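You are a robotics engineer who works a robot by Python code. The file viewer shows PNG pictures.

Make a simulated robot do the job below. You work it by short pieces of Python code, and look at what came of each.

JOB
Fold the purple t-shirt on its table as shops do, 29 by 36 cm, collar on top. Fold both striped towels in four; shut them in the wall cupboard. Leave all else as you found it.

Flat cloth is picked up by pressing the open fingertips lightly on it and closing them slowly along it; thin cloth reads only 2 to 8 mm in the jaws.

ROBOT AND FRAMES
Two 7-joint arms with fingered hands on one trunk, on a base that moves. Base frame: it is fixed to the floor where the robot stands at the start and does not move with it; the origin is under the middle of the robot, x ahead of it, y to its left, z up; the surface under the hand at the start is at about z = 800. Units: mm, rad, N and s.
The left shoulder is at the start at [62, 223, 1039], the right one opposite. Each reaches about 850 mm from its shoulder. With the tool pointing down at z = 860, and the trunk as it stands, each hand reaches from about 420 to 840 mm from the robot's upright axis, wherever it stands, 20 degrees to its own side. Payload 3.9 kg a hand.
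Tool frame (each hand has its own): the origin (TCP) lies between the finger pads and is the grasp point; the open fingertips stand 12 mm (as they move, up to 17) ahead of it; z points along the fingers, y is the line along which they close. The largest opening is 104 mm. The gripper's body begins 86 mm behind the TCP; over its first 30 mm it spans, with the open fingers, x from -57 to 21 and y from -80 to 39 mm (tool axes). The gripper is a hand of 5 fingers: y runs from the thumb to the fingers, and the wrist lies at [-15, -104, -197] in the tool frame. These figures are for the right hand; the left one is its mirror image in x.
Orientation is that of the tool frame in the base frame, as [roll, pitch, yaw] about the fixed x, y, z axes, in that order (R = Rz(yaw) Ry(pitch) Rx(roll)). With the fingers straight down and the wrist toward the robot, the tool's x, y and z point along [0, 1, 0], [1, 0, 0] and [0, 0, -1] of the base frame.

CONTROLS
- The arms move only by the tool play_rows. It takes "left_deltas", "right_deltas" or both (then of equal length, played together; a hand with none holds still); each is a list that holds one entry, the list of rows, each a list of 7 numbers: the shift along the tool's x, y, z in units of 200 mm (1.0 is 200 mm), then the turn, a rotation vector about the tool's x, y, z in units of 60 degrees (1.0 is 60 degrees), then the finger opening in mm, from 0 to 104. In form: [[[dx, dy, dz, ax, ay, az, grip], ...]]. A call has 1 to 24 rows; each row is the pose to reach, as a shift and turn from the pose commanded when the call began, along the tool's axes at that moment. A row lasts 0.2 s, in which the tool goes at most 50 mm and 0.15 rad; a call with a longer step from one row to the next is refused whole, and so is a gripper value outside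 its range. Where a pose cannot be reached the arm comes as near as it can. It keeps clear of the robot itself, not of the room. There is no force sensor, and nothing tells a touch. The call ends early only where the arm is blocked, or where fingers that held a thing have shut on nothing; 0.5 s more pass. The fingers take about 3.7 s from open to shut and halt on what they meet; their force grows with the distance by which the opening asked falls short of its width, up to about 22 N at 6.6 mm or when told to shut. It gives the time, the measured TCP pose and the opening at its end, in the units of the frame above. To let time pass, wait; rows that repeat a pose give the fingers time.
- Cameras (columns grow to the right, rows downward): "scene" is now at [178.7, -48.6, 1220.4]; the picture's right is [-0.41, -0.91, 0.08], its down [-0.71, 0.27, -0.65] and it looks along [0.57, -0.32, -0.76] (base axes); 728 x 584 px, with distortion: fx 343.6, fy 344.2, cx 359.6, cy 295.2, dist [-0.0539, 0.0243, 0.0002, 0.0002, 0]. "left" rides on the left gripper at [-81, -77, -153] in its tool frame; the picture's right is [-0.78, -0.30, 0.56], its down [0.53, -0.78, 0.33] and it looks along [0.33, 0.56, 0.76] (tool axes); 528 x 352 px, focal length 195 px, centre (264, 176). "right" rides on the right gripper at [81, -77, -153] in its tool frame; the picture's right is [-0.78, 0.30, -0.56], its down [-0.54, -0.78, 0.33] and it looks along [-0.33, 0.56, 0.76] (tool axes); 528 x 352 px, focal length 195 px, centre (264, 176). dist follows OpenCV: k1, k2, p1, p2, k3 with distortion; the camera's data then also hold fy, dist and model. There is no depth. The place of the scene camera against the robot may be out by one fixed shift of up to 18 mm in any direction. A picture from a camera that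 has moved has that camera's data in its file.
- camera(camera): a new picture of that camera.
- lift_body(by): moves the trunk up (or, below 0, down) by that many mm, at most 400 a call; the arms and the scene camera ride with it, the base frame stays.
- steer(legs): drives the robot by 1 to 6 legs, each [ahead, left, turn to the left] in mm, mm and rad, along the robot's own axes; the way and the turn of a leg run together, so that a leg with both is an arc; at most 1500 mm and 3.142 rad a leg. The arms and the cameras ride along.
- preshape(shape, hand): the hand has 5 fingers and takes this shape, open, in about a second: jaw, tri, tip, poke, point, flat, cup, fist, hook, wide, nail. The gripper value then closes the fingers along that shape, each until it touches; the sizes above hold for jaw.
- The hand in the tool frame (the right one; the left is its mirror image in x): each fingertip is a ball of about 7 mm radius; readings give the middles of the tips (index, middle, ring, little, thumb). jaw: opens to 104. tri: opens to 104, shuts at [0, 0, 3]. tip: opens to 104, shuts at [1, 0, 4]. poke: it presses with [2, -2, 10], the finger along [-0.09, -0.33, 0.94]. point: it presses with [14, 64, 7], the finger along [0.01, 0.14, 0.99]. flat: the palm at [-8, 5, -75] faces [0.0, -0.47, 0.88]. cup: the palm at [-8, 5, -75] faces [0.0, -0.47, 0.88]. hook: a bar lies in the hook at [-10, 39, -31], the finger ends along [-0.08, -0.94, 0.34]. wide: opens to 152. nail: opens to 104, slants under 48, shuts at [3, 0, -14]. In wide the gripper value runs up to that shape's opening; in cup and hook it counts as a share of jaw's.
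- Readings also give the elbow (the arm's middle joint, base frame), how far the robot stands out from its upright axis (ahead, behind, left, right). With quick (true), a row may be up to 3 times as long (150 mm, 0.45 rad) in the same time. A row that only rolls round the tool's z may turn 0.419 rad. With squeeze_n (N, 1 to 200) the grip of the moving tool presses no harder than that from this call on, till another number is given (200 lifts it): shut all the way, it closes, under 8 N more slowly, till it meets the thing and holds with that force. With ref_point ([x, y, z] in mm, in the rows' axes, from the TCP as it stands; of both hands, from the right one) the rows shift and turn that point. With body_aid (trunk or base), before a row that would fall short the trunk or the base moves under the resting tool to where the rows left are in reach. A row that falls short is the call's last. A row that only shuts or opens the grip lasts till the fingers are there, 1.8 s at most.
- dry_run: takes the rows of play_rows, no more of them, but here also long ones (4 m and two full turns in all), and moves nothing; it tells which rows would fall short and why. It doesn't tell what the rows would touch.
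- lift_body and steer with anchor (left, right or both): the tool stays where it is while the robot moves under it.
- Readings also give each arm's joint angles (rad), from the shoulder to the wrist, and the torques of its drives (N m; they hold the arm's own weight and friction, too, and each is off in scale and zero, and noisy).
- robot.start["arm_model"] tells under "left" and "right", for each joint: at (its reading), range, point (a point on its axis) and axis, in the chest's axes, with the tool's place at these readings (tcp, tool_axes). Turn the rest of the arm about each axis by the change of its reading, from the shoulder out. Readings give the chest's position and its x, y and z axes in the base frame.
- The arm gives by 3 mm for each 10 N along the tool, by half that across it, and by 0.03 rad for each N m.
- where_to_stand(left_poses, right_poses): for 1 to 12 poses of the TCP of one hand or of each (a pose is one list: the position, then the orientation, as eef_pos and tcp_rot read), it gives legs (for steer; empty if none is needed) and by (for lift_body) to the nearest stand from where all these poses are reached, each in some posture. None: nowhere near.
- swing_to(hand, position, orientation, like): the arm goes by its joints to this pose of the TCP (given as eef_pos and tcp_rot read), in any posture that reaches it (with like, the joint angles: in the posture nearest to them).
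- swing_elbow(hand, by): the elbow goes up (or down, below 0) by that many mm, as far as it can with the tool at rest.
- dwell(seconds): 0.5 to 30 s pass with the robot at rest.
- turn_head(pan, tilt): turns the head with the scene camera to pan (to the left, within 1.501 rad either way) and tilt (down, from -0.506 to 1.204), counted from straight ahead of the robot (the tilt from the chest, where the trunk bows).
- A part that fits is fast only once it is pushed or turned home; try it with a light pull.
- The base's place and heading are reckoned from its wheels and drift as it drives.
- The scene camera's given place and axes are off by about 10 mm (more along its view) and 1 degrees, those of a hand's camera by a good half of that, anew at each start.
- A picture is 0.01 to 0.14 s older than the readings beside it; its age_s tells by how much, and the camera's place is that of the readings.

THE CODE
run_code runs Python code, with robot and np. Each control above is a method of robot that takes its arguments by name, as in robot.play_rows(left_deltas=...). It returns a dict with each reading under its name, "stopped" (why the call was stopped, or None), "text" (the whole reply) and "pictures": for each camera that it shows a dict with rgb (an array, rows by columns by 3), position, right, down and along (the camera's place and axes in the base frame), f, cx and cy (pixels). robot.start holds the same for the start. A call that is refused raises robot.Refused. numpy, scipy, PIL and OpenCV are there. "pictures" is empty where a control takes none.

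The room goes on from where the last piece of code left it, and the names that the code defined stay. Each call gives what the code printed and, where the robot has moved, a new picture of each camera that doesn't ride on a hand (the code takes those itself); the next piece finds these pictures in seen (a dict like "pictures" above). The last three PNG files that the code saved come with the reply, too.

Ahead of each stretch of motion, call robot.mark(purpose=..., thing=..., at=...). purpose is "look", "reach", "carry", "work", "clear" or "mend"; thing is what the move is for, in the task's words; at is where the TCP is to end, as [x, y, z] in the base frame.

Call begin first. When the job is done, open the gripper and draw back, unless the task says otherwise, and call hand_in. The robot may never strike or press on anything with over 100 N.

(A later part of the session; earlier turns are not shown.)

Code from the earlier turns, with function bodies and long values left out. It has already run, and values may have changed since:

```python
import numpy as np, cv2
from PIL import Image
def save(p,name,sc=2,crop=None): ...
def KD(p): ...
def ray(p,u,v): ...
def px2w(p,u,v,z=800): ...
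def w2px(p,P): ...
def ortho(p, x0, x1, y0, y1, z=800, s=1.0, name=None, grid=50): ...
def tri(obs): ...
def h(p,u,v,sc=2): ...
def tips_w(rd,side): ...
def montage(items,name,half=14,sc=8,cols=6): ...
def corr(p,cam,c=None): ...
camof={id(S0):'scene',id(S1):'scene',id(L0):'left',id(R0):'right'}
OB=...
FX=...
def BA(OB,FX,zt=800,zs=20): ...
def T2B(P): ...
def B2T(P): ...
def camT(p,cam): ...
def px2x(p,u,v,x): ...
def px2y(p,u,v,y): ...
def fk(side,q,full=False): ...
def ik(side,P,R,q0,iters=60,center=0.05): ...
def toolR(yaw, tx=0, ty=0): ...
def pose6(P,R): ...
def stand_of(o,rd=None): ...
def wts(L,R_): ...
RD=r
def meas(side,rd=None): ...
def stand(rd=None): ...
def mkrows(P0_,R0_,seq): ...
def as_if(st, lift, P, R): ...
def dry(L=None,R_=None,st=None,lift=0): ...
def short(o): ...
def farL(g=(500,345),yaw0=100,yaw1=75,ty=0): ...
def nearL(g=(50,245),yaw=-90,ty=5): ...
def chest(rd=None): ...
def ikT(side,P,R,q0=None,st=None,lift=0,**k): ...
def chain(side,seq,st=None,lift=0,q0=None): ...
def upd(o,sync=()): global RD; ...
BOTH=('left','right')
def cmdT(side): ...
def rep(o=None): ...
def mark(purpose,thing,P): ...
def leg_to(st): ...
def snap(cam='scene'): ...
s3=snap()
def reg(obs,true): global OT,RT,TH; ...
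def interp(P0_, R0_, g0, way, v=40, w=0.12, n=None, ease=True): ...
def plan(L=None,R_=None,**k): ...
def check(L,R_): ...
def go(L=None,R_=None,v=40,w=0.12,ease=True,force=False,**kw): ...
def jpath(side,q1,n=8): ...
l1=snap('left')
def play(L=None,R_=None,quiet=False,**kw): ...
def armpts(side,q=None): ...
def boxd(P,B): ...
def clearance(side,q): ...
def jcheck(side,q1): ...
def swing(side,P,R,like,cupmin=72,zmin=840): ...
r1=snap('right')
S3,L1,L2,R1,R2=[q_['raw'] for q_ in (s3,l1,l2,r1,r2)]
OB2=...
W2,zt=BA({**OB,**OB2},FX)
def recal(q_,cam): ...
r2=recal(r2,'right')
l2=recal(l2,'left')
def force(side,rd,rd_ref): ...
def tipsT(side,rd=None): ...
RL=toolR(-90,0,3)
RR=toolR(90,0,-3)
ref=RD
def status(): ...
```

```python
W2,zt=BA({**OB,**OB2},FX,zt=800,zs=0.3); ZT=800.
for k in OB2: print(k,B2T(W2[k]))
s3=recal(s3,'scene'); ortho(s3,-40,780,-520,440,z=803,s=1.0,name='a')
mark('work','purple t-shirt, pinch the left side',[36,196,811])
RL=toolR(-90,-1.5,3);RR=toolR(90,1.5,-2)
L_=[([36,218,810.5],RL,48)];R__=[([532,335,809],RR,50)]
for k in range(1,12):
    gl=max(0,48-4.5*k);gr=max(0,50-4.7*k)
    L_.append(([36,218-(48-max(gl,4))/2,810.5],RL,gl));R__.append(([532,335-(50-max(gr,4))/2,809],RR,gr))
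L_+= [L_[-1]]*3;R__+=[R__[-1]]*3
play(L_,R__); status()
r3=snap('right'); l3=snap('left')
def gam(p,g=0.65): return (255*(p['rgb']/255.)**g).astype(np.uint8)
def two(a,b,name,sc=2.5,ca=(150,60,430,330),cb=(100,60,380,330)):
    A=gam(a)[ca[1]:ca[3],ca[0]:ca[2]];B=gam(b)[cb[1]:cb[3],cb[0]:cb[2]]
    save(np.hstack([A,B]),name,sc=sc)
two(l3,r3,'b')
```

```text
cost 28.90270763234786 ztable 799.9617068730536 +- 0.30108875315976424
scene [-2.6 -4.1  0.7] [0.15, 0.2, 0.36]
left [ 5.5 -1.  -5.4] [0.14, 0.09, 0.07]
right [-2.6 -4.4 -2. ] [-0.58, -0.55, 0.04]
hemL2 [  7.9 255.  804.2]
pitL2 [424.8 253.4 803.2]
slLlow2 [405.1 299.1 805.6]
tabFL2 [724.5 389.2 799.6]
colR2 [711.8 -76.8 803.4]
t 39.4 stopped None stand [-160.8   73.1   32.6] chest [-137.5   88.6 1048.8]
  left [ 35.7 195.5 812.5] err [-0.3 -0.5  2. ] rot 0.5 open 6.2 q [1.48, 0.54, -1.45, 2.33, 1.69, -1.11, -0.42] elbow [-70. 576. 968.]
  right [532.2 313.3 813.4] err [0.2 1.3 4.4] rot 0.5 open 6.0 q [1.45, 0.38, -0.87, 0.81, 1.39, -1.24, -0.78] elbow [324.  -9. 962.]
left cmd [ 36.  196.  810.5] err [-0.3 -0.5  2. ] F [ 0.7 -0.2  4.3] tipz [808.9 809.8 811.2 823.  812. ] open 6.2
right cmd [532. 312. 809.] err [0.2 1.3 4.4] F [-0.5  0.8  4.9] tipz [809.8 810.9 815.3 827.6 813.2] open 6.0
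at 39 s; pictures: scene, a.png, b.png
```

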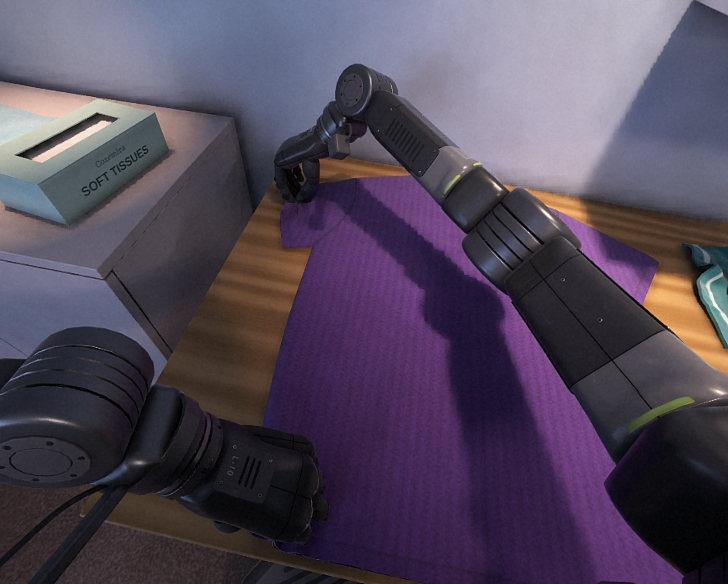

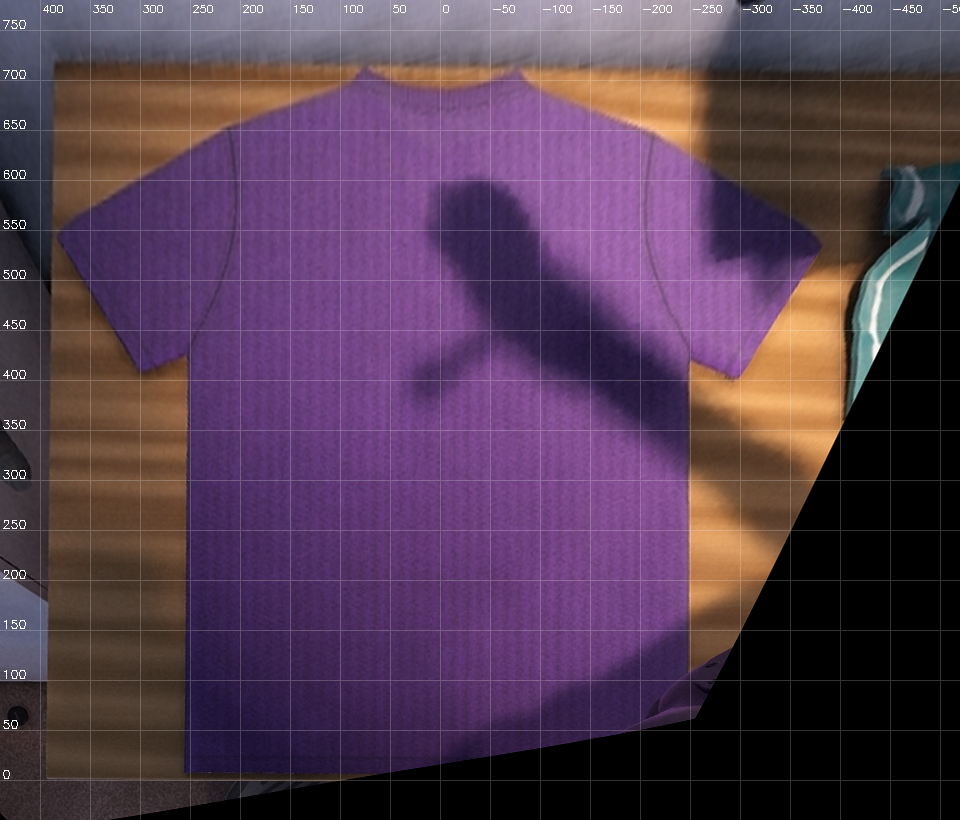

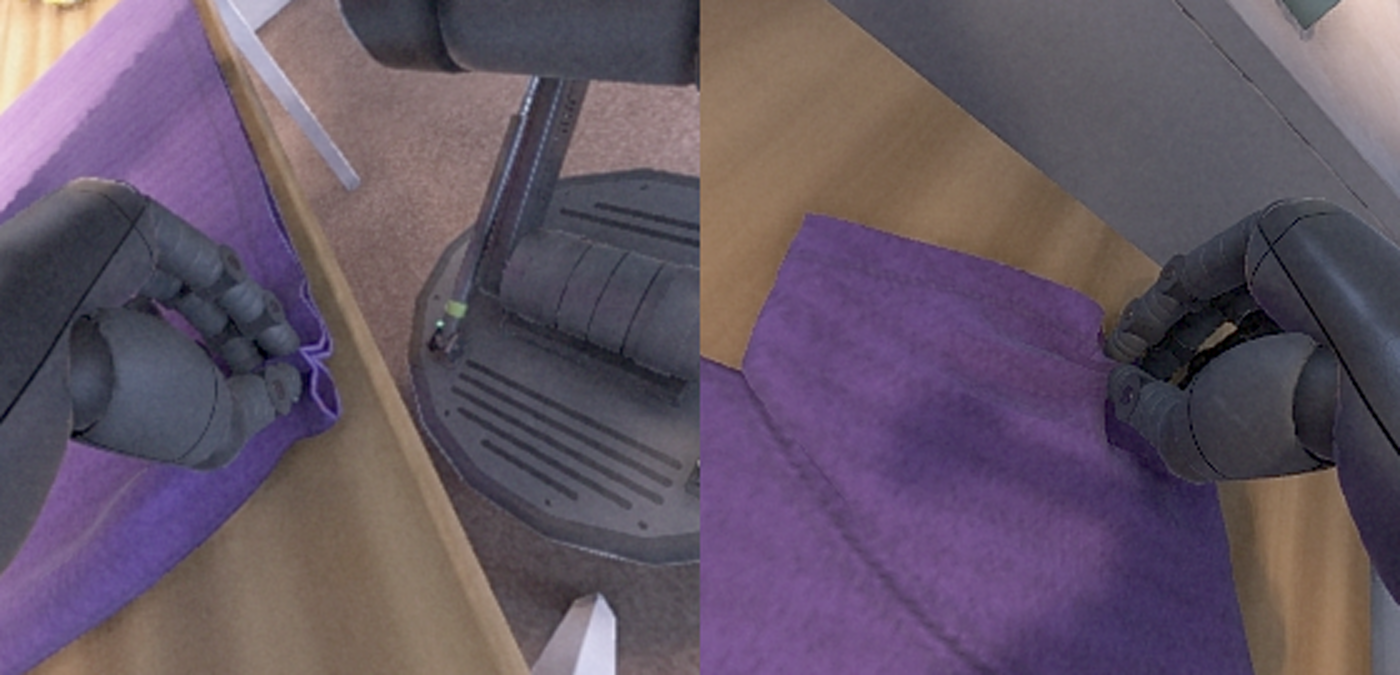

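```python
def orthoim(p,x0,x1,y0,y1,z,s,grid=50,g=0.7):
    q_=dict(p);q_['rgb']=gam(p,g); ortho(q_,x0,x1,y0,y1,z=z,s=s,name='/tmp/t',grid=grid); return np.array(Image.open('/tmp/t.png'))
def hcat(ims,name):
    H=max(i.shape[0] for i in ims); Image.fromarray(np.hstack([np.pad(i,((0,H-i.shape[0]),(0,4),(0,0))) for i in ims])).save(name+'.png')
s5=snap()
hcat([orthoim(r3,380,700,180,420,803,2),orthoim(l3,-40,280,-20,320,803,2)],'a')
hcat([orthoim(s5,-40,780,-450,440,803,1)],'b')
```

```text
at 39 s; pictures: a.png, t.png, b.png
```

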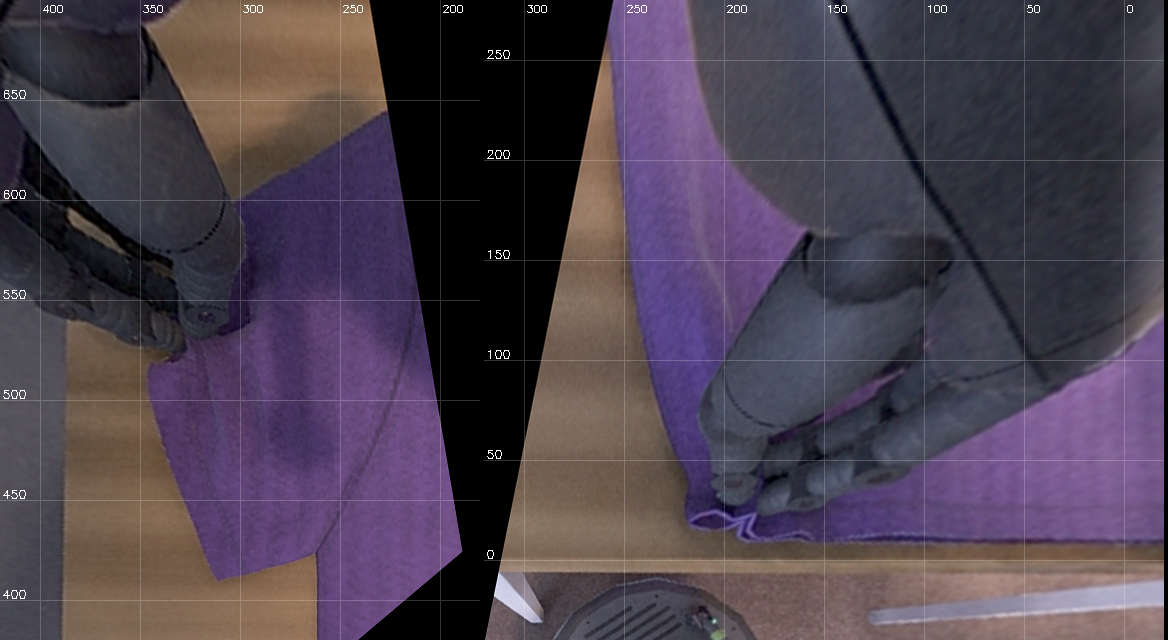

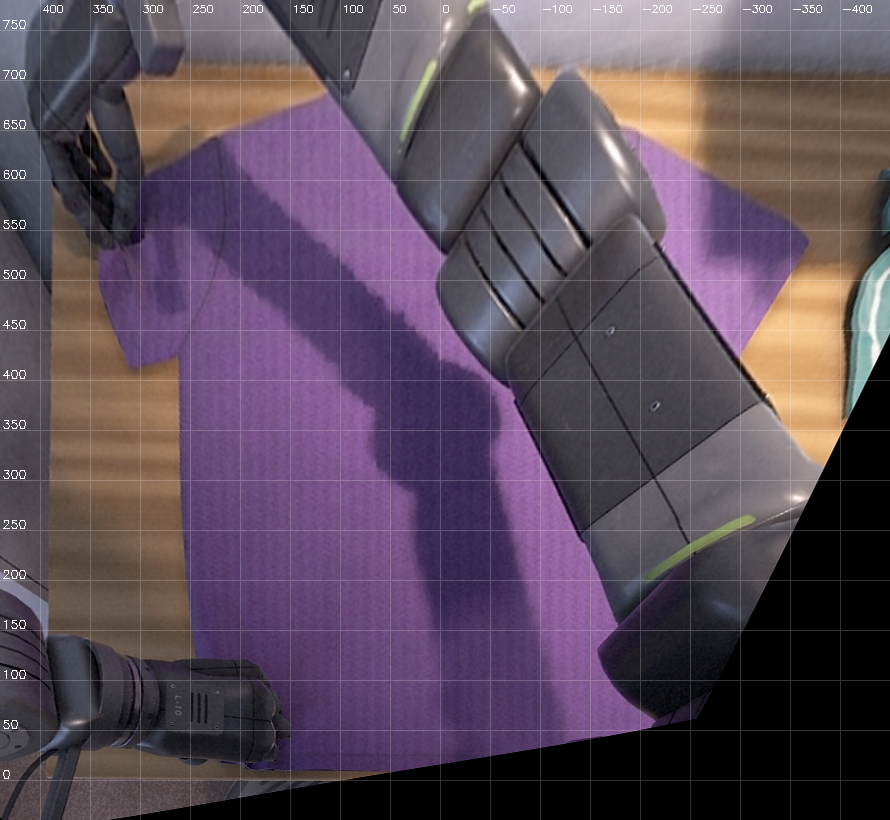

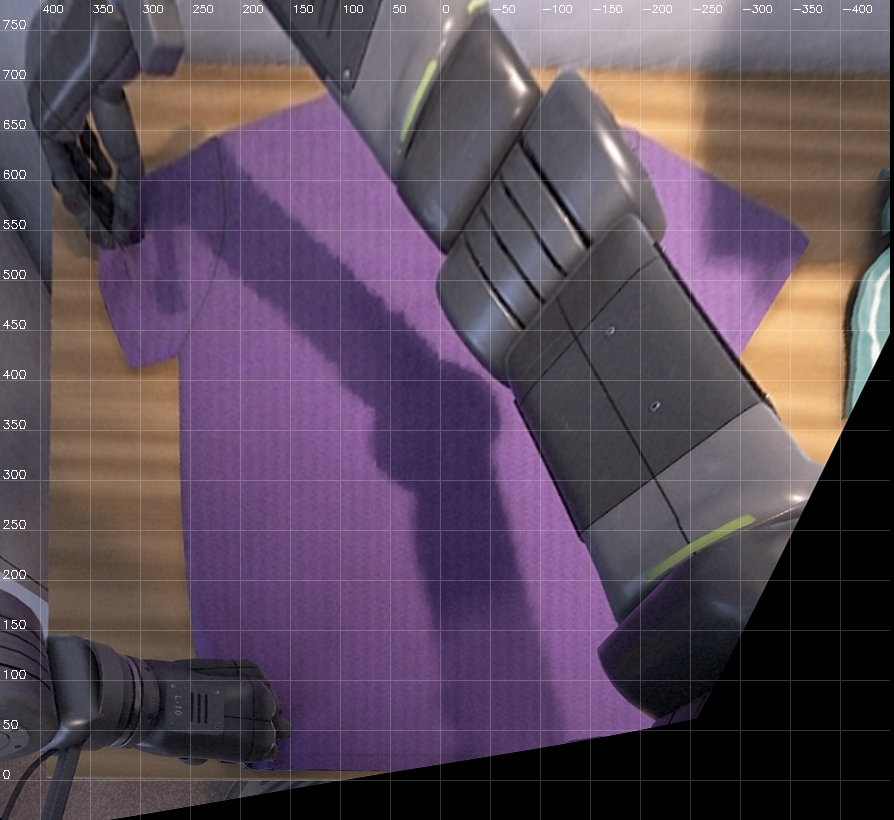

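```python
def orthoim(p,x0,x1,y0,y1,z,s,grid=50,g=0.7):
    im=ortho({**p,'rgb':gam(p,g)},x0,x1,y0,y1,z=z,s=s); ov=im.copy()
    xs=np.arange(np.ceil(x0/grid)*grid,x1,grid); ys=np.arange(np.ceil(y0/grid)*grid,y1,grid)
    for x in xs: r_=int(round((x1-x)*s)); cv2.line(ov,(0,r_),(im.shape[1],r_),(255,255,255),1)
    for y in ys: c=int(round((y1-y)*s)); cv2.line(ov,(c,0),(c,im.shape[0]),(255,255,255),1)
    im=cv2.addWeighted(im,0.8,ov,0.2,0)
    for x in xs: cv2.putText(im,str(int(x)),(2,int(round((x1-x)*s))-2),0,0.4,(255,255,255),1)
    for y in ys: cv2.putText(im,str(int(y)),(int(round((y1-y)*s))+2,12),0,0.35,(255,255,255),1)
    return im
def arc(P0_,P1_,hgt,Rf,n,g=0,blend=0.55):
    out=[]
    P0_=np.array(P0_,float);P1_=np.array(P1_,float)
    for k in range(1,n+1):
        t=k/n; t=t-0.3*np.sin(2*np.pi*t)/(2*np.pi)
        ph=np.pi*t
        u=blend*(1-np.cos(ph))/2+(1-blend)*t
        hh=blend*np.sin(ph)+(1-blend)*(1-np.sqrt((2*t-1)**2+0.02))/(1-0.1414)
        hh=max(hh,0) if k<n else 0
        out.append((P0_+(P1_-P0_)*u+[0,0,hgt*hh],Rf(t),g))
    return out
for tl,tr in [(45,35),(60,45),(75,50)]:
    L_=arc([36,196,812],[33,92,836],46,lambda t:toolR(-90,-1.5+tl*t,3),20)
    R__=arc([532,312,812],[534,14,852],128,lambda t:toolR(90,1.5+tr*t,-2),20)
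    print(tl,tr,check(L_,R__))
    chain('left',L_[9::10]);chain('right',R__[9::10])
    print('elbow R',armpts('right',ikT('right',*R__[-1][:2])[0])[:2])
```

```text
45 35 (False, "left hand would fall short: row 19, 20 (row 19: the arm would meet the robot's body; short by 7.0 mm and 0.052 rad; the last pose is in reach with the trunk moved by 50.0 mm; with body_aid the robot looks for a place from which the rows are in reach)")
left [ 34.5 144.  870. ] [1.89, 0.06, -1.49, 2.22, 1.78, -1.28, 0.03] 0.0 0.0 d 318 elbow [349. 225. 106.] wrist [200. -37.  79.]
left [ 33.  92. 836.] [1.99, -0.38, -1.62, 1.94, 1.8, -1.46, 0.19] 8.2 0.026 d 391 elbow [309.  85. 121.] wrist [ 142. -151.   30.]
right [533. 163. 960.] [1.38, 0.85, -0.63, 1.23, 1.75, -1.35, -0.78] 0.0 0.0 d 538 elbow [ 263. -459.  -25.] wrist [ 504. -440.  157.]
right [534.  14. 852.] [0.7, 0.9, 0.06, 1.16, 1.97, -1.45, -1.27] 0.0 0.0 d 549 elbow [ 184. -479. -140.] wrist [ 436. -599.  -22.]
elbow R (array([ 252.1, -231.2,  877.9]), array([ 543.5, -187.5,  948.8]))
60 45 (False, "left hand would fall short: row 15, 16, 17, 18, 19, 20 (row 15: the arm would meet the robot's body; short by 9.0 mm and 0.07 rad; no clear posture reaches the last pose from here; it does with the base -100.0 mm ahead and 0.0 to the left; it does with the tool turned by [-0.506, 0.122, 0.017] rad about the base axes; with body_aid the robot looks for a place from which the rows are in reach)")
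left [ 34.5 144.  870. ] [1.97, -0.03, -1.52, 2.17, 1.82, -1.33, 0.07] 0.0 0.0 d 331 elbow [339. 194. 130.] wrist [185. -62.  78.]
left [ 33.  92. 836.] [1.94, -0.38, -1.66, 1.8, 1.81, -1.71, 0.22] 59.6 0.189 d 424 elbow [316.  85. 106.] wrist [ 179. -174.   26.]
right [533. 163. 960.] [1.3, 0.84, -0.52, 1.25, 1.77, -1.32, -0.81] 0.0 0.0 d 535 elbow [ 260. -459.  -43.] wrist [ 501. -451.  142.]
right [534.  14. 852.] [0.68, 0.8, 0.22, 1.09, 2.0, -1.52, -1.34] 0.0 0.0 d 560 elbow [ 195. -459. -163.] wrist [ 436. -611.  -59.]
elbow R (array([ 246.8, -211.2,  854.4]), array([ 544. , -201.2,  912.4]))
75 50 (False, "left hand would fall short: row 13, 14, 15, 16, 17, 18, 19, 20 (row 13: the arm would meet the robot's body; short by 8.0 mm and 0.07 rad; no clear posture reaches the last pose from here; it does with the base -71.0 mm ahead and -71.0 to the left; with body_aid the robot looks for a place from which the rows are in reach)")
left [ 34.5 144.  870. ] [2.04, -0.13, -1.56, 2.11, 1.86, -1.38, 0.09] 0.0 0.0 d 346 elbow [325. 163. 147.] wrist [170. -86.  73.]
left [ 33.  92. 836.] [1.76, -0.38, -1.73, 1.67, 1.77, -1.99, 0.28] 97.4 0.328 d 452 elbow [330.  85.  54.] wrist [ 220. -189.  -15.]
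right [533. 163. 960.] [1.25, 0.84, -0.47, 1.25, 1.78, -1.31, -0.83] 0.0 0.0 d 534 elbow [ 259. -458.  -52.] wrist [ 499. -456.  133.]
right [534.  14. 852.] [0.68, 0.75, 0.29, 1.04, 2.01, -1.55, -1.38] 0.0 0.0 d 566 elbow [ 202. -448. -171.] wrist [ 437. -615.  -78.]
elbow R (array([ 245.2, -200.2,  845.2]), array([ 544.3, -205.6,  893.4]))
at 39 s; pictures: scene
```

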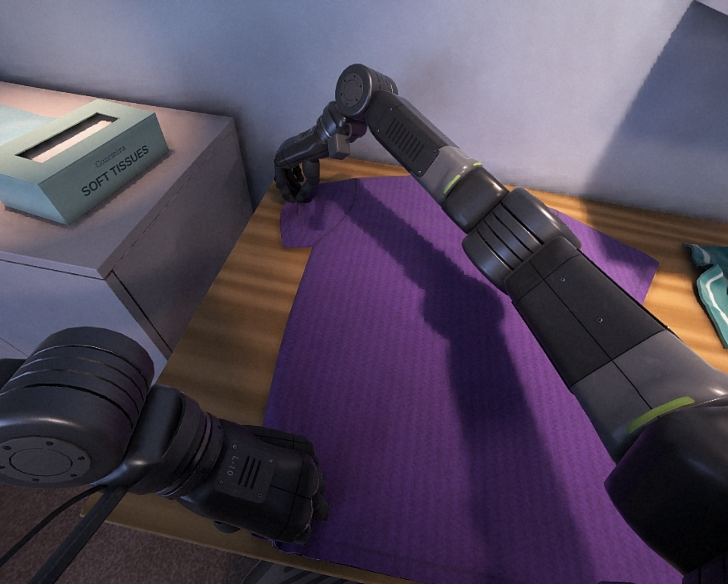

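```python
for tl,ty in [(45,18),(40,15),(35,12)]:
    L_=arc([36,196,812],[33,92,836],46,lambda t:toolR(-90,-1.5+tl*t,3+ty*t),20)
    R__=arc([532,312,812],[534,14,852],128,lambda t:toolR(90,1.5+35*t,-2),20)
    ok,t_=check(L_,R__); print(tl,ty,ok,t_[:150])
    if ok: break
if ok:
    mark('work','purple t-shirt, fold the left side in',[534,14,852])
    play(L_[:15],R__[:15])
    r4=snap('right'); l4=snap('left'); save(np.hstack([gam(l4),gam(r4)]),'a',sc=1.4)
```

```text
45 18 True every row is in reach
t 43.1 stopped None stand [-160.8   73.1   32.7] chest [-136.6   86.2 1049.7]
  left [ 33.1 107.3 858.1] err [-0.3  0.3  1.2] rot 0.4 open 5.8 q [1.88, -0.22, -1.57, 1.92, 1.96, -1.45, 0.06] elbow [  85.  389. 1086.]
  right [533.6  57.8 915.3] err [-0.1  0.7  1.3] rot 0.2 open 2.1 q [0.96, 1.03, -0.3, 1.28, 2.01, -1.32, -1.05] elbow [ 277. -241.  935.]
at 43 s; pictures: scene, a.png
```

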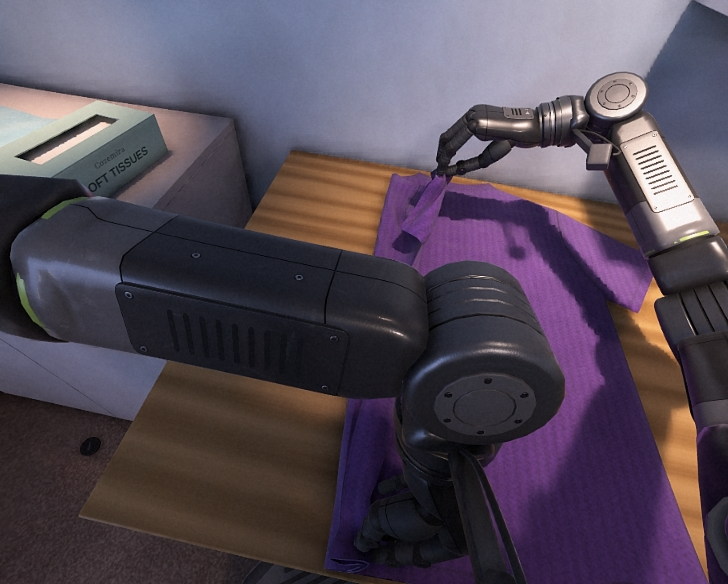

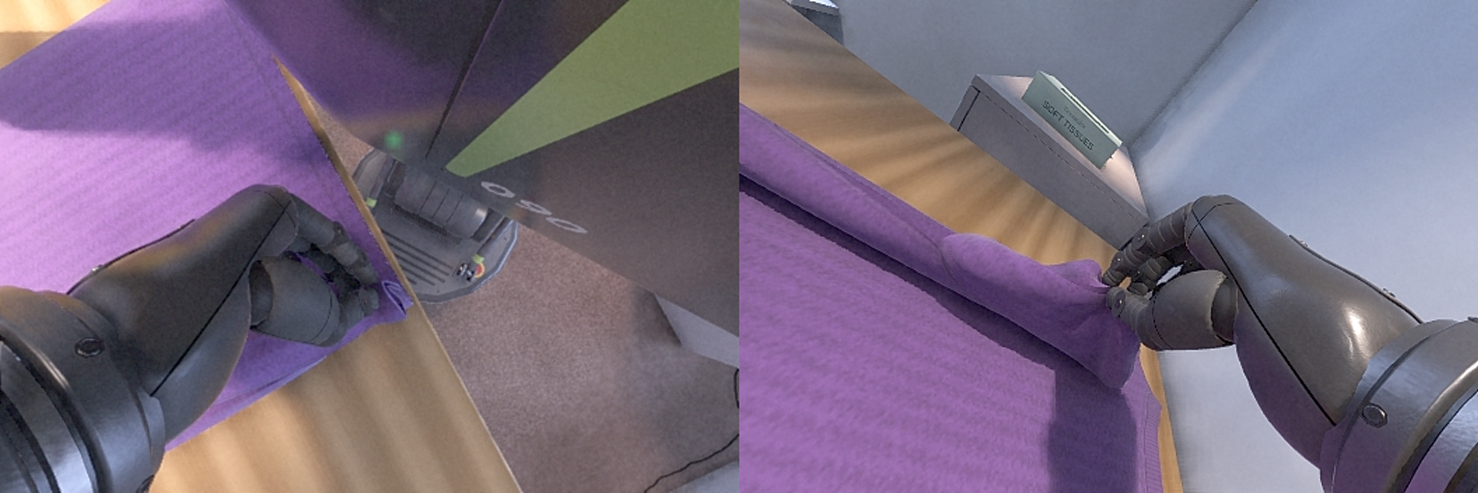

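```python
s6=snap()
hcat([orthoim(s6,-40,780,-420,300,803,1),orthoim(r4,100,780,-100,300,803,1)],'a')
save(gam(s6),'b',sc=5,crop=(350,140,520,290))
save(gam(r4),'c',sc=3,crop=(0,60,340,330))
```

```text
at 47 s; pictures: a.png, b.png, c.png
```

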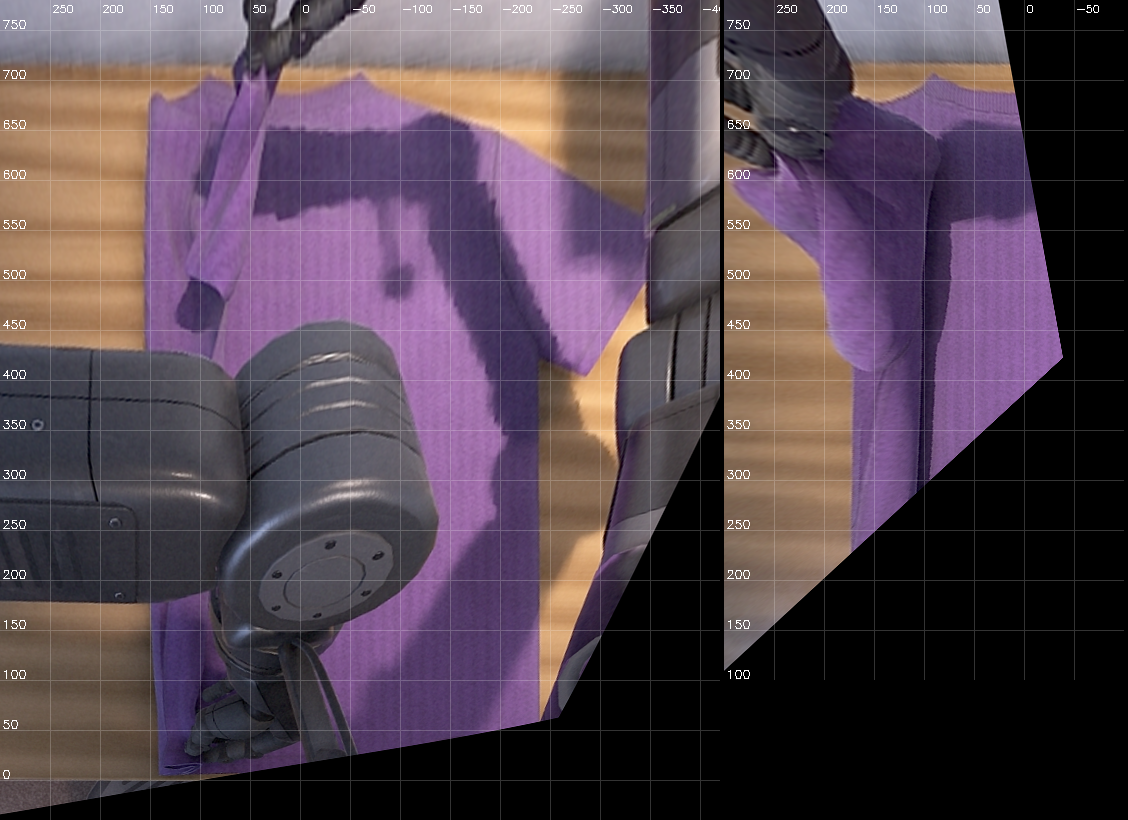

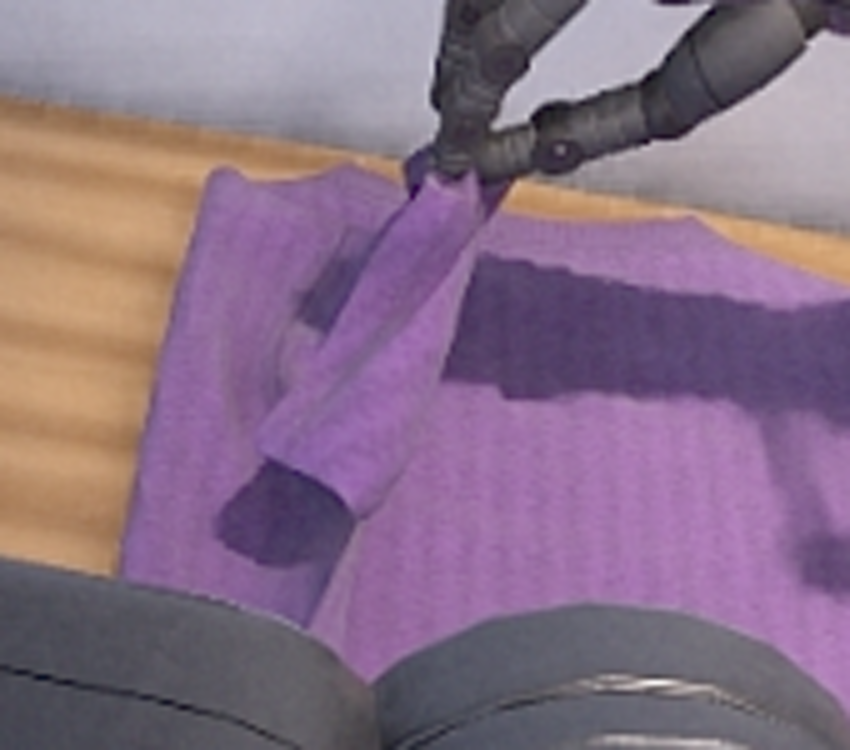

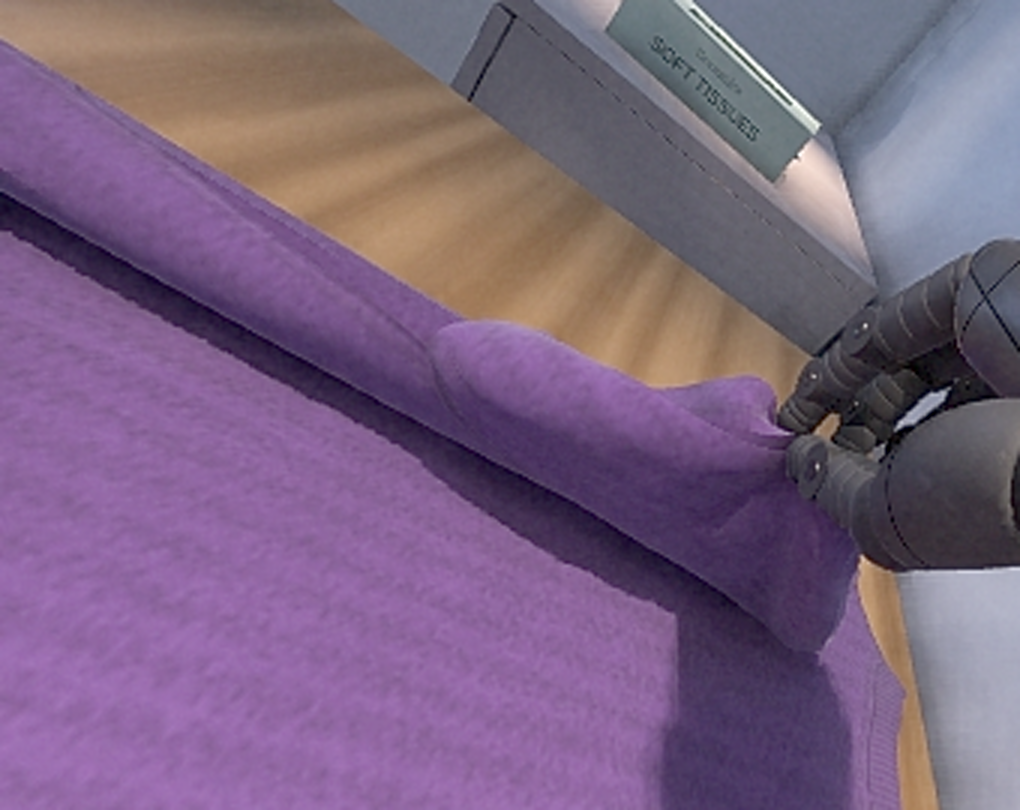

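```python
go([([32,103,832],toolR(-90,40,19),0)],[([536,15,875],toolR(90,32,-2),0),([538,-18,845],toolR(90,33,-2),0)],v=20,w=0.06)
r5=snap('right'); s7=snap()
hcat([orthoim(s7,-40,780,-320,300,803,1),orthoim(r5,100,780,-100,300,803,1)],'a')
save(gam(r5),'b',sc=2)
```

```text
t 52.5 stopped None stand [-160.8   73.1   32.7] chest [-136.4   85.6 1049.2]
  left [ 32.3 102.2 832.9] err [ 0.3 -0.8  0.9] rot 0.2 open 5.8 q [1.81, -0.3, -1.62, 1.84, 1.92, -1.53, 0.08] elbow [  95.  363. 1062.]
  right [538.8 -17.8 846. ] err [0.8 0.2 1. ] rot 0.2 open 2.1 q [0.71, 1.09, -0.17, 1.13, 2.19, -1.37, -1.36] elbow [ 250. -270.  919.]
at 53 s; pictures: scene, a.png, b.png
```

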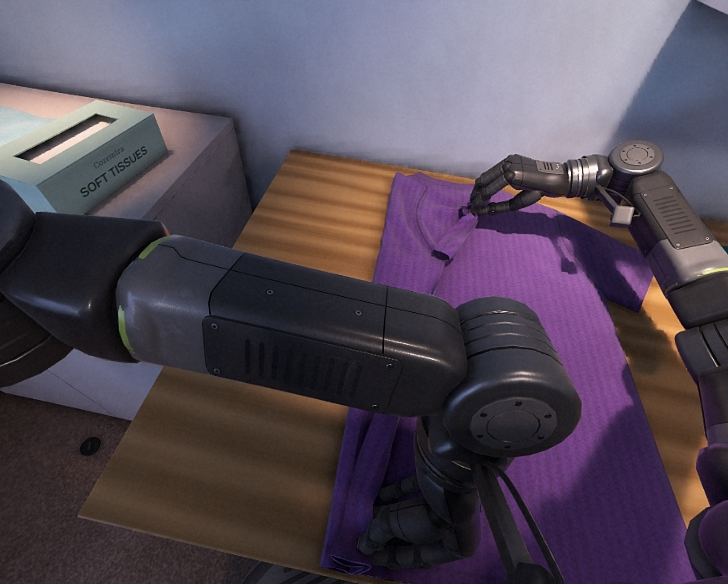

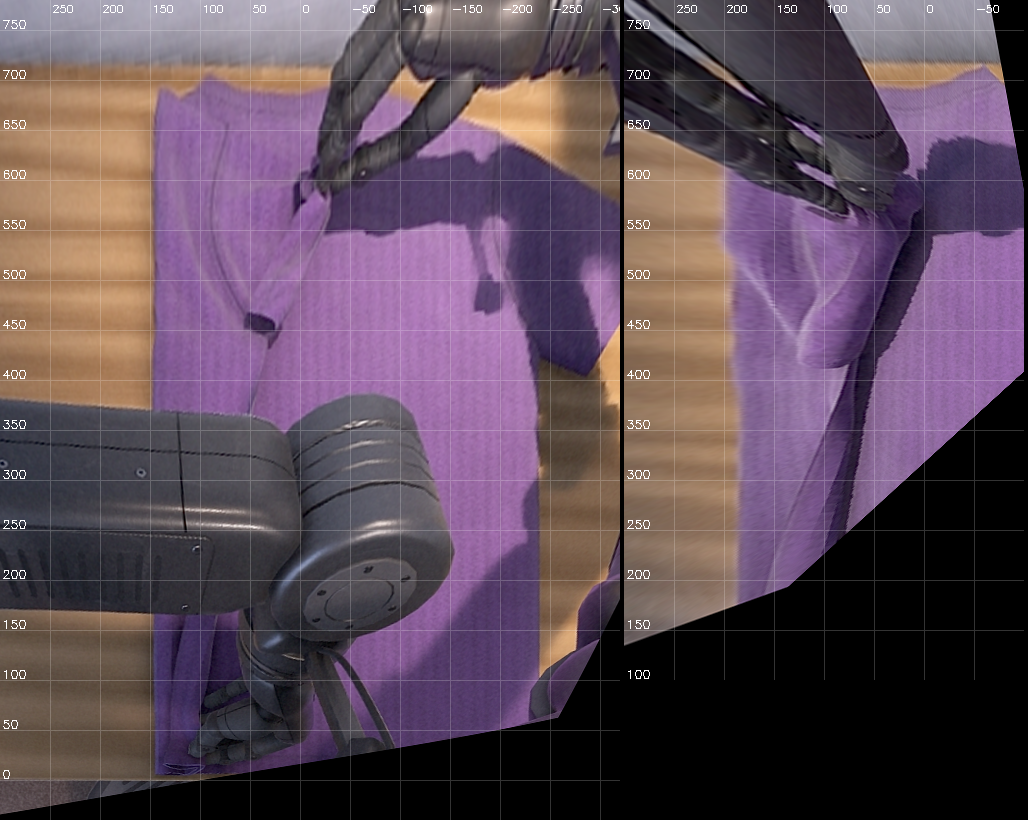

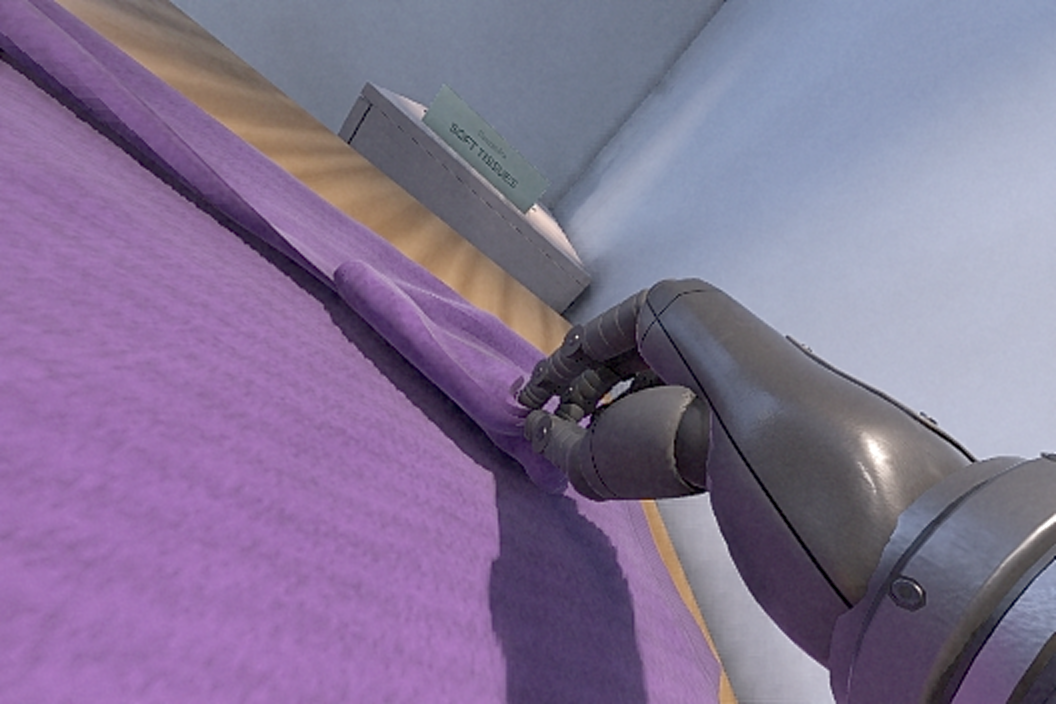

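```python
mark('mend','purple t-shirt, left hem corner',[36,227,813])
go([([34,125,852],toolR(-90,28,15),0),([35,160,860],toolR(-90,15,9),0),([36,190,838],toolR(-90,4,5),0),([36,205,813],toolR(-90,-2,3),0)],
   [([534,50,905],toolR(90,25,-2),0),([526,150,945],toolR(90,15,-2),0)],v=22,w=0.07,quiet=True)
RL=toolR(-90,-2.5,3)
play([([36,205+max(0,g-6)/2,812.5],RL,g) for g in np.linspace(6,50,9)]+[([36,229,817],RL,50),([36,232,826],RL,46)])
l5=snap('left'); s8=snap()
hcat([orthoim(s8,-40,780,-320,320,803,1),orthoim(l5,-40,280,60,320,803,2.5)],'a')
save(gam(l5),'b',sc=3,crop=(150,100,400,352))
```

```text
t 58.8 stopped None stand [-160.8   73.1   32.7] chest [-137.1   87.8 1049.3]
  left [ 35.5 231.4 826.8] err [-0.5 -0.6  0.8] rot 0.3 open 44.4 q [1.46, 0.66, -1.36, 2.32, 1.82, -1.17, -0.56] elbow [-107.  593.  970.]
  right [525.8 150.  946.6] err [-0.2 -0.   1.6] rot 0.6 open 2.1 q [1.32, 0.84, -0.56, 1.29, 1.66, -1.41, -0.74] elbow [ 321. -166.  966.]
at 59 s; pictures: scene, a.png, b.png
```

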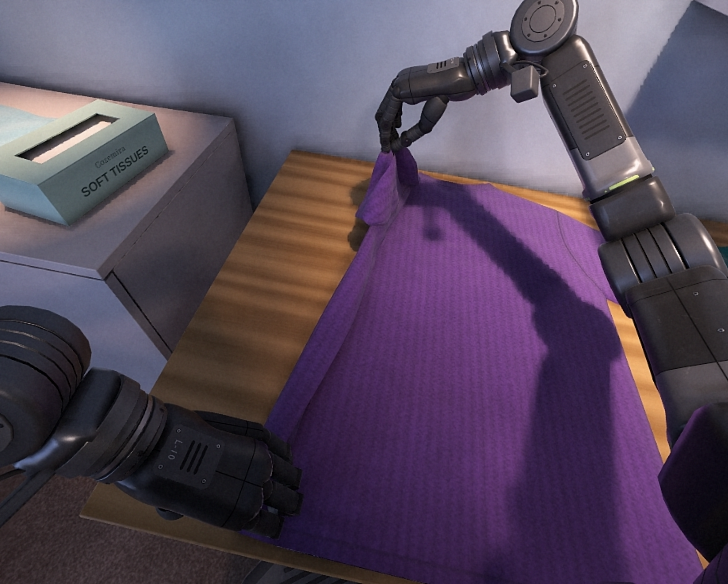

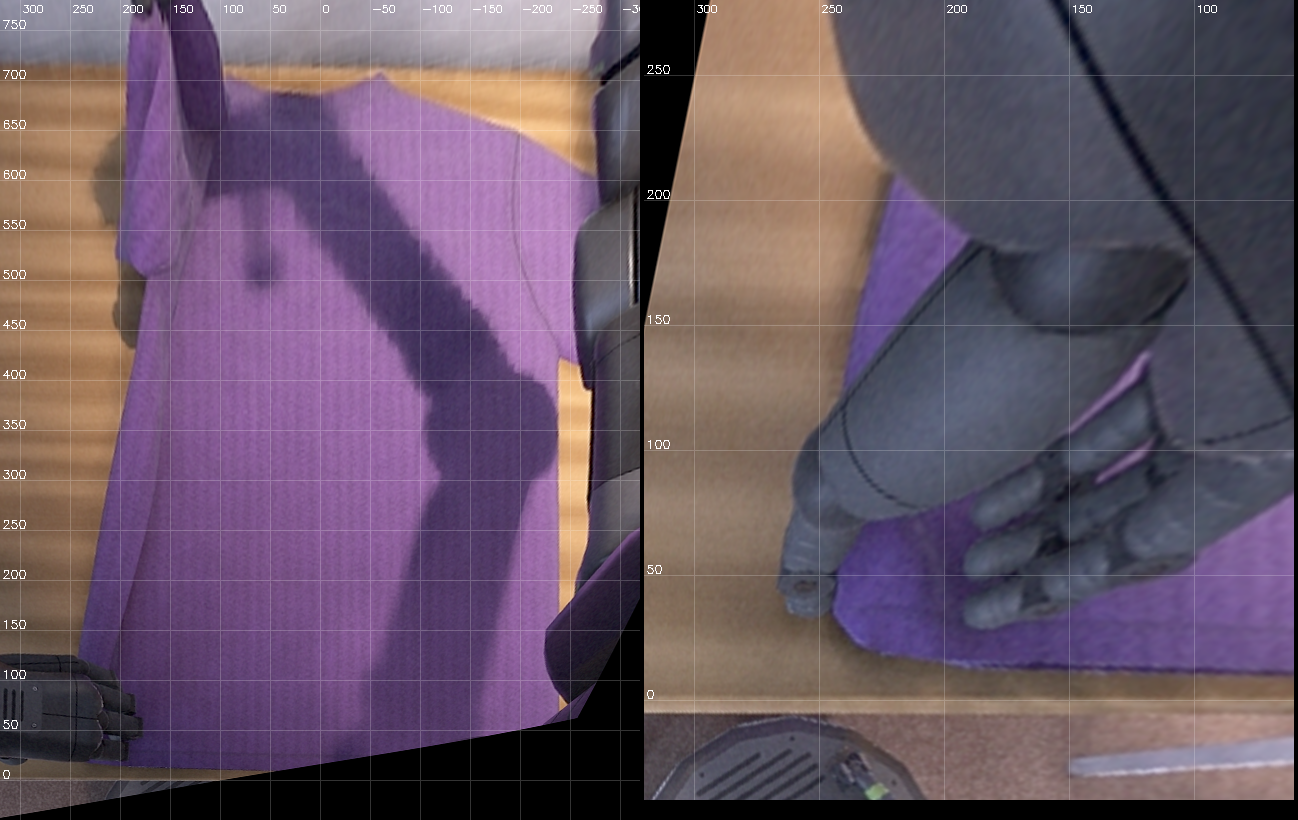

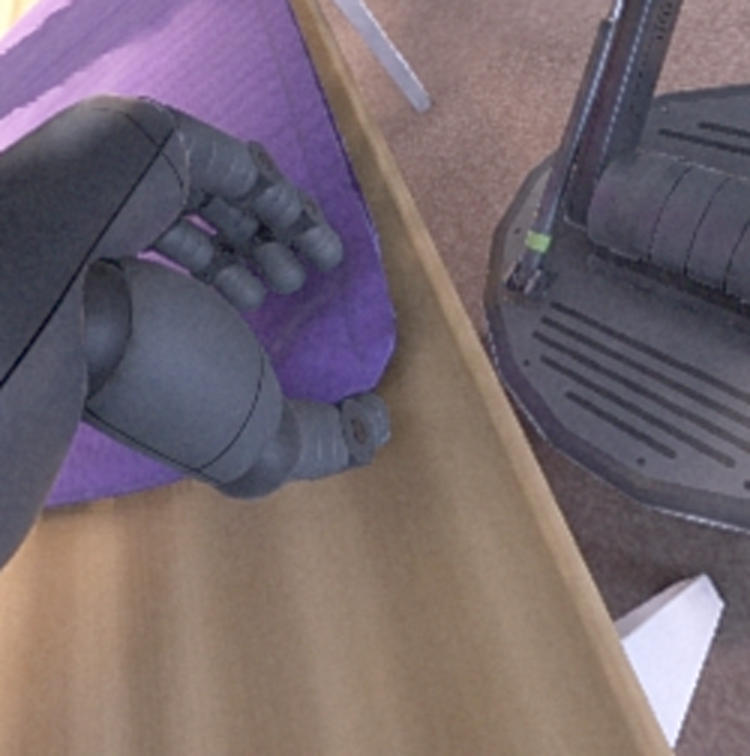

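```python
mark('mend','purple t-shirt, grip the edge of the left hem corner',[38,236,811])
RL=toolR(-90,-5,3)
play([([38,243,830],RL,40),([38,251,824],RL,34),([38,251,816],RL,34),([38,251,810.5],RL,34)],quiet=True)
l6=snap('left'); ref2=RD; print(tipsT('left'))
play([([38,251-(34-max(g,4))/2,810.3],RL,g) for g in [30,26,22,18,14,10,6,2,0,0,0]]); print(tipsT('left'))
l7=snap('left')
save(np.hstack([gam(l6)[140:320,180:360],gam(l7)[140:320,180:360]]),'a',sc=3.5)
```

```text
[[ 31.9 226.4 812.1]
 [ 48.2 226.2 810.6]
 [ 64.9 224.9 814.1]
 [ 81.1 223.8 825.6]
 [ 37.4 271.9 809.8]]
t 63.0 stopped None stand [-160.9   73.    32.7] chest [-137.5   87.7 1049.3]
  left [ 38.  234.9 812.6] err [-0.  -1.1  2.3] rot 0.6 open 5.1 q [1.4, 0.7, -1.36, 2.3, 1.81, -1.15, -0.64] elbow [-121.  595.  955.]
  right [525.7 149.9 946.7] err [-0.3 -0.1  1.7] rot 0.6 open 2.1 q [1.32, 0.84, -0.56, 1.29, 1.66, -1.41, -0.74] elbow [ 321. -166.  966.]
[[ 31.2 224.4 811.5]
 [ 48.3 227.8 810.6]
 [ 64.9 227.6 812.4]
 [ 81.2 226.5 823.8]
 [ 38.9 230.5 815.9]]
at 63 s; pictures: scene, a.png
```

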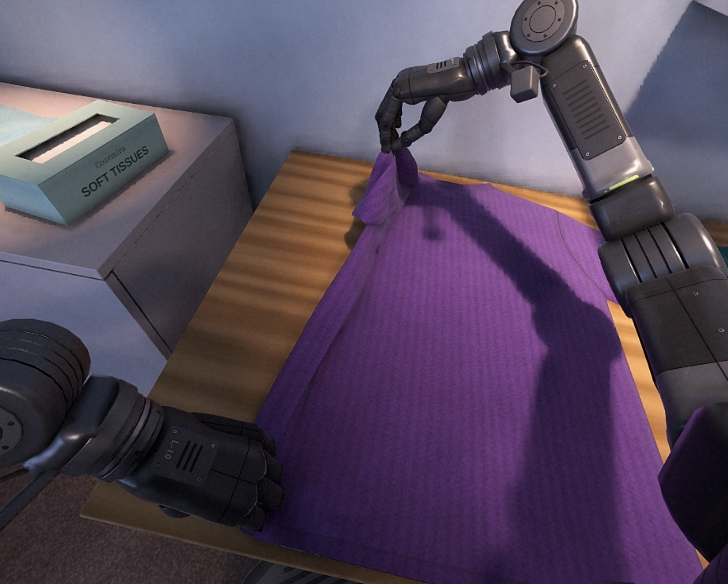

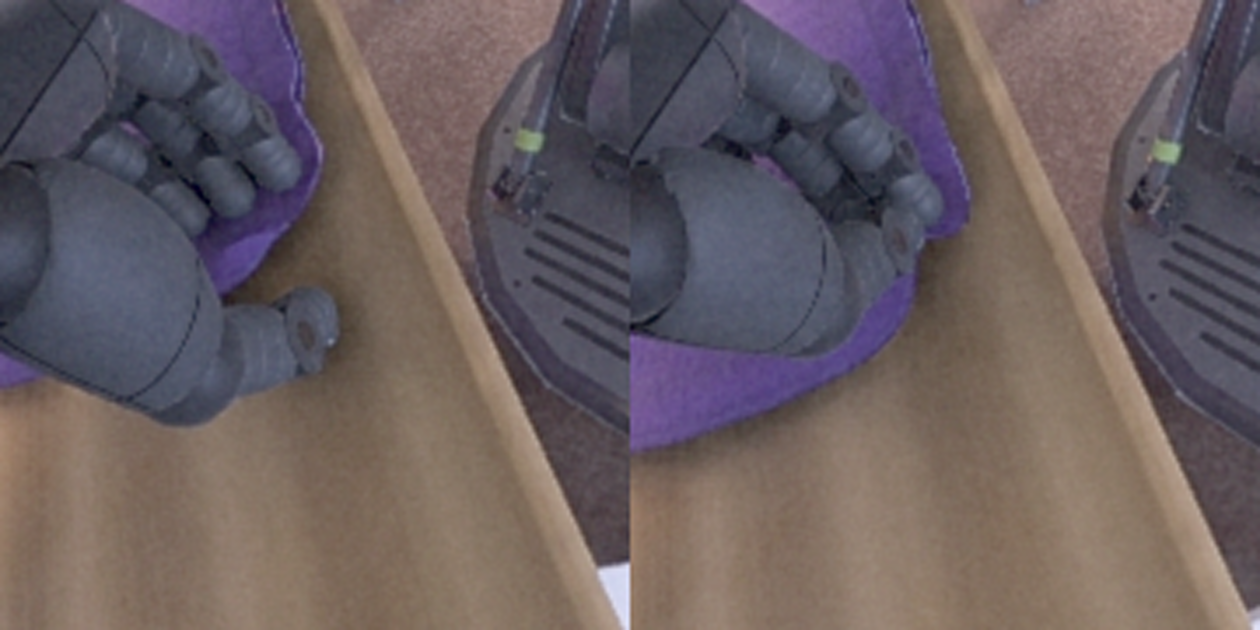

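```python
mark('work','purple t-shirt, fold the left side in',[538,8,845])
go([([37,222,840],toolR(-90,0,4),0),([35,190,868],toolR(-90,8,7),0),([33,155,880],toolR(-90,16,10),0),([31,118,866],toolR(-90,25,13),0),([31,90,842],toolR(-90,32,16),0)],
   [([530,172,958],toolR(90,12,-2),0),([534,150,958],toolR(90,16,-2),0),([537,70,912],toolR(90,26,-2),0),([539,14,858],toolR(90,32,-2),0)],v=20,w=0.07)
r5=snap('right'); s7=snap(); l5=snap('left')
hcat([orthoim(s7,-40,780,-320,300,803,1)],'a')
save(np.hstack([gam(l5),gam(r5)]),'b',sc=1.4)
```

```text
EXTRA ['stopped in row 6 (left hand): the held thing left the tool; the commanded pose is now the measured one']
STOP stopped in row 6 (left hand): the held thing left the tool; the commanded pose is now the measured one
t 64.8 stopped stopped in row 6 (left hand): the held thing left the tool; the commanded pose is now the measured one stand [-160.8   73.1   32.7] chest [-137.1   87.8 1049.3]
  left [ 34.8 193.3 866.7] err [  3.8 103.3  24.7] rot 26.7 open 0.0 q [1.66, 0.4, -1.37, 2.29, 1.84, -1.27, -0.24] elbow [ -25.  555. 1019.]
  right [534.6 125.2 953. ] err [ -4.4 111.2  95. ] rot 12.8 open 2.1 q [1.29, 0.9, -0.52, 1.26, 1.76, -1.4, -0.81] elbow [ 315. -183.  965.]
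at 65 s; pictures: scene, a.png, b.png
```

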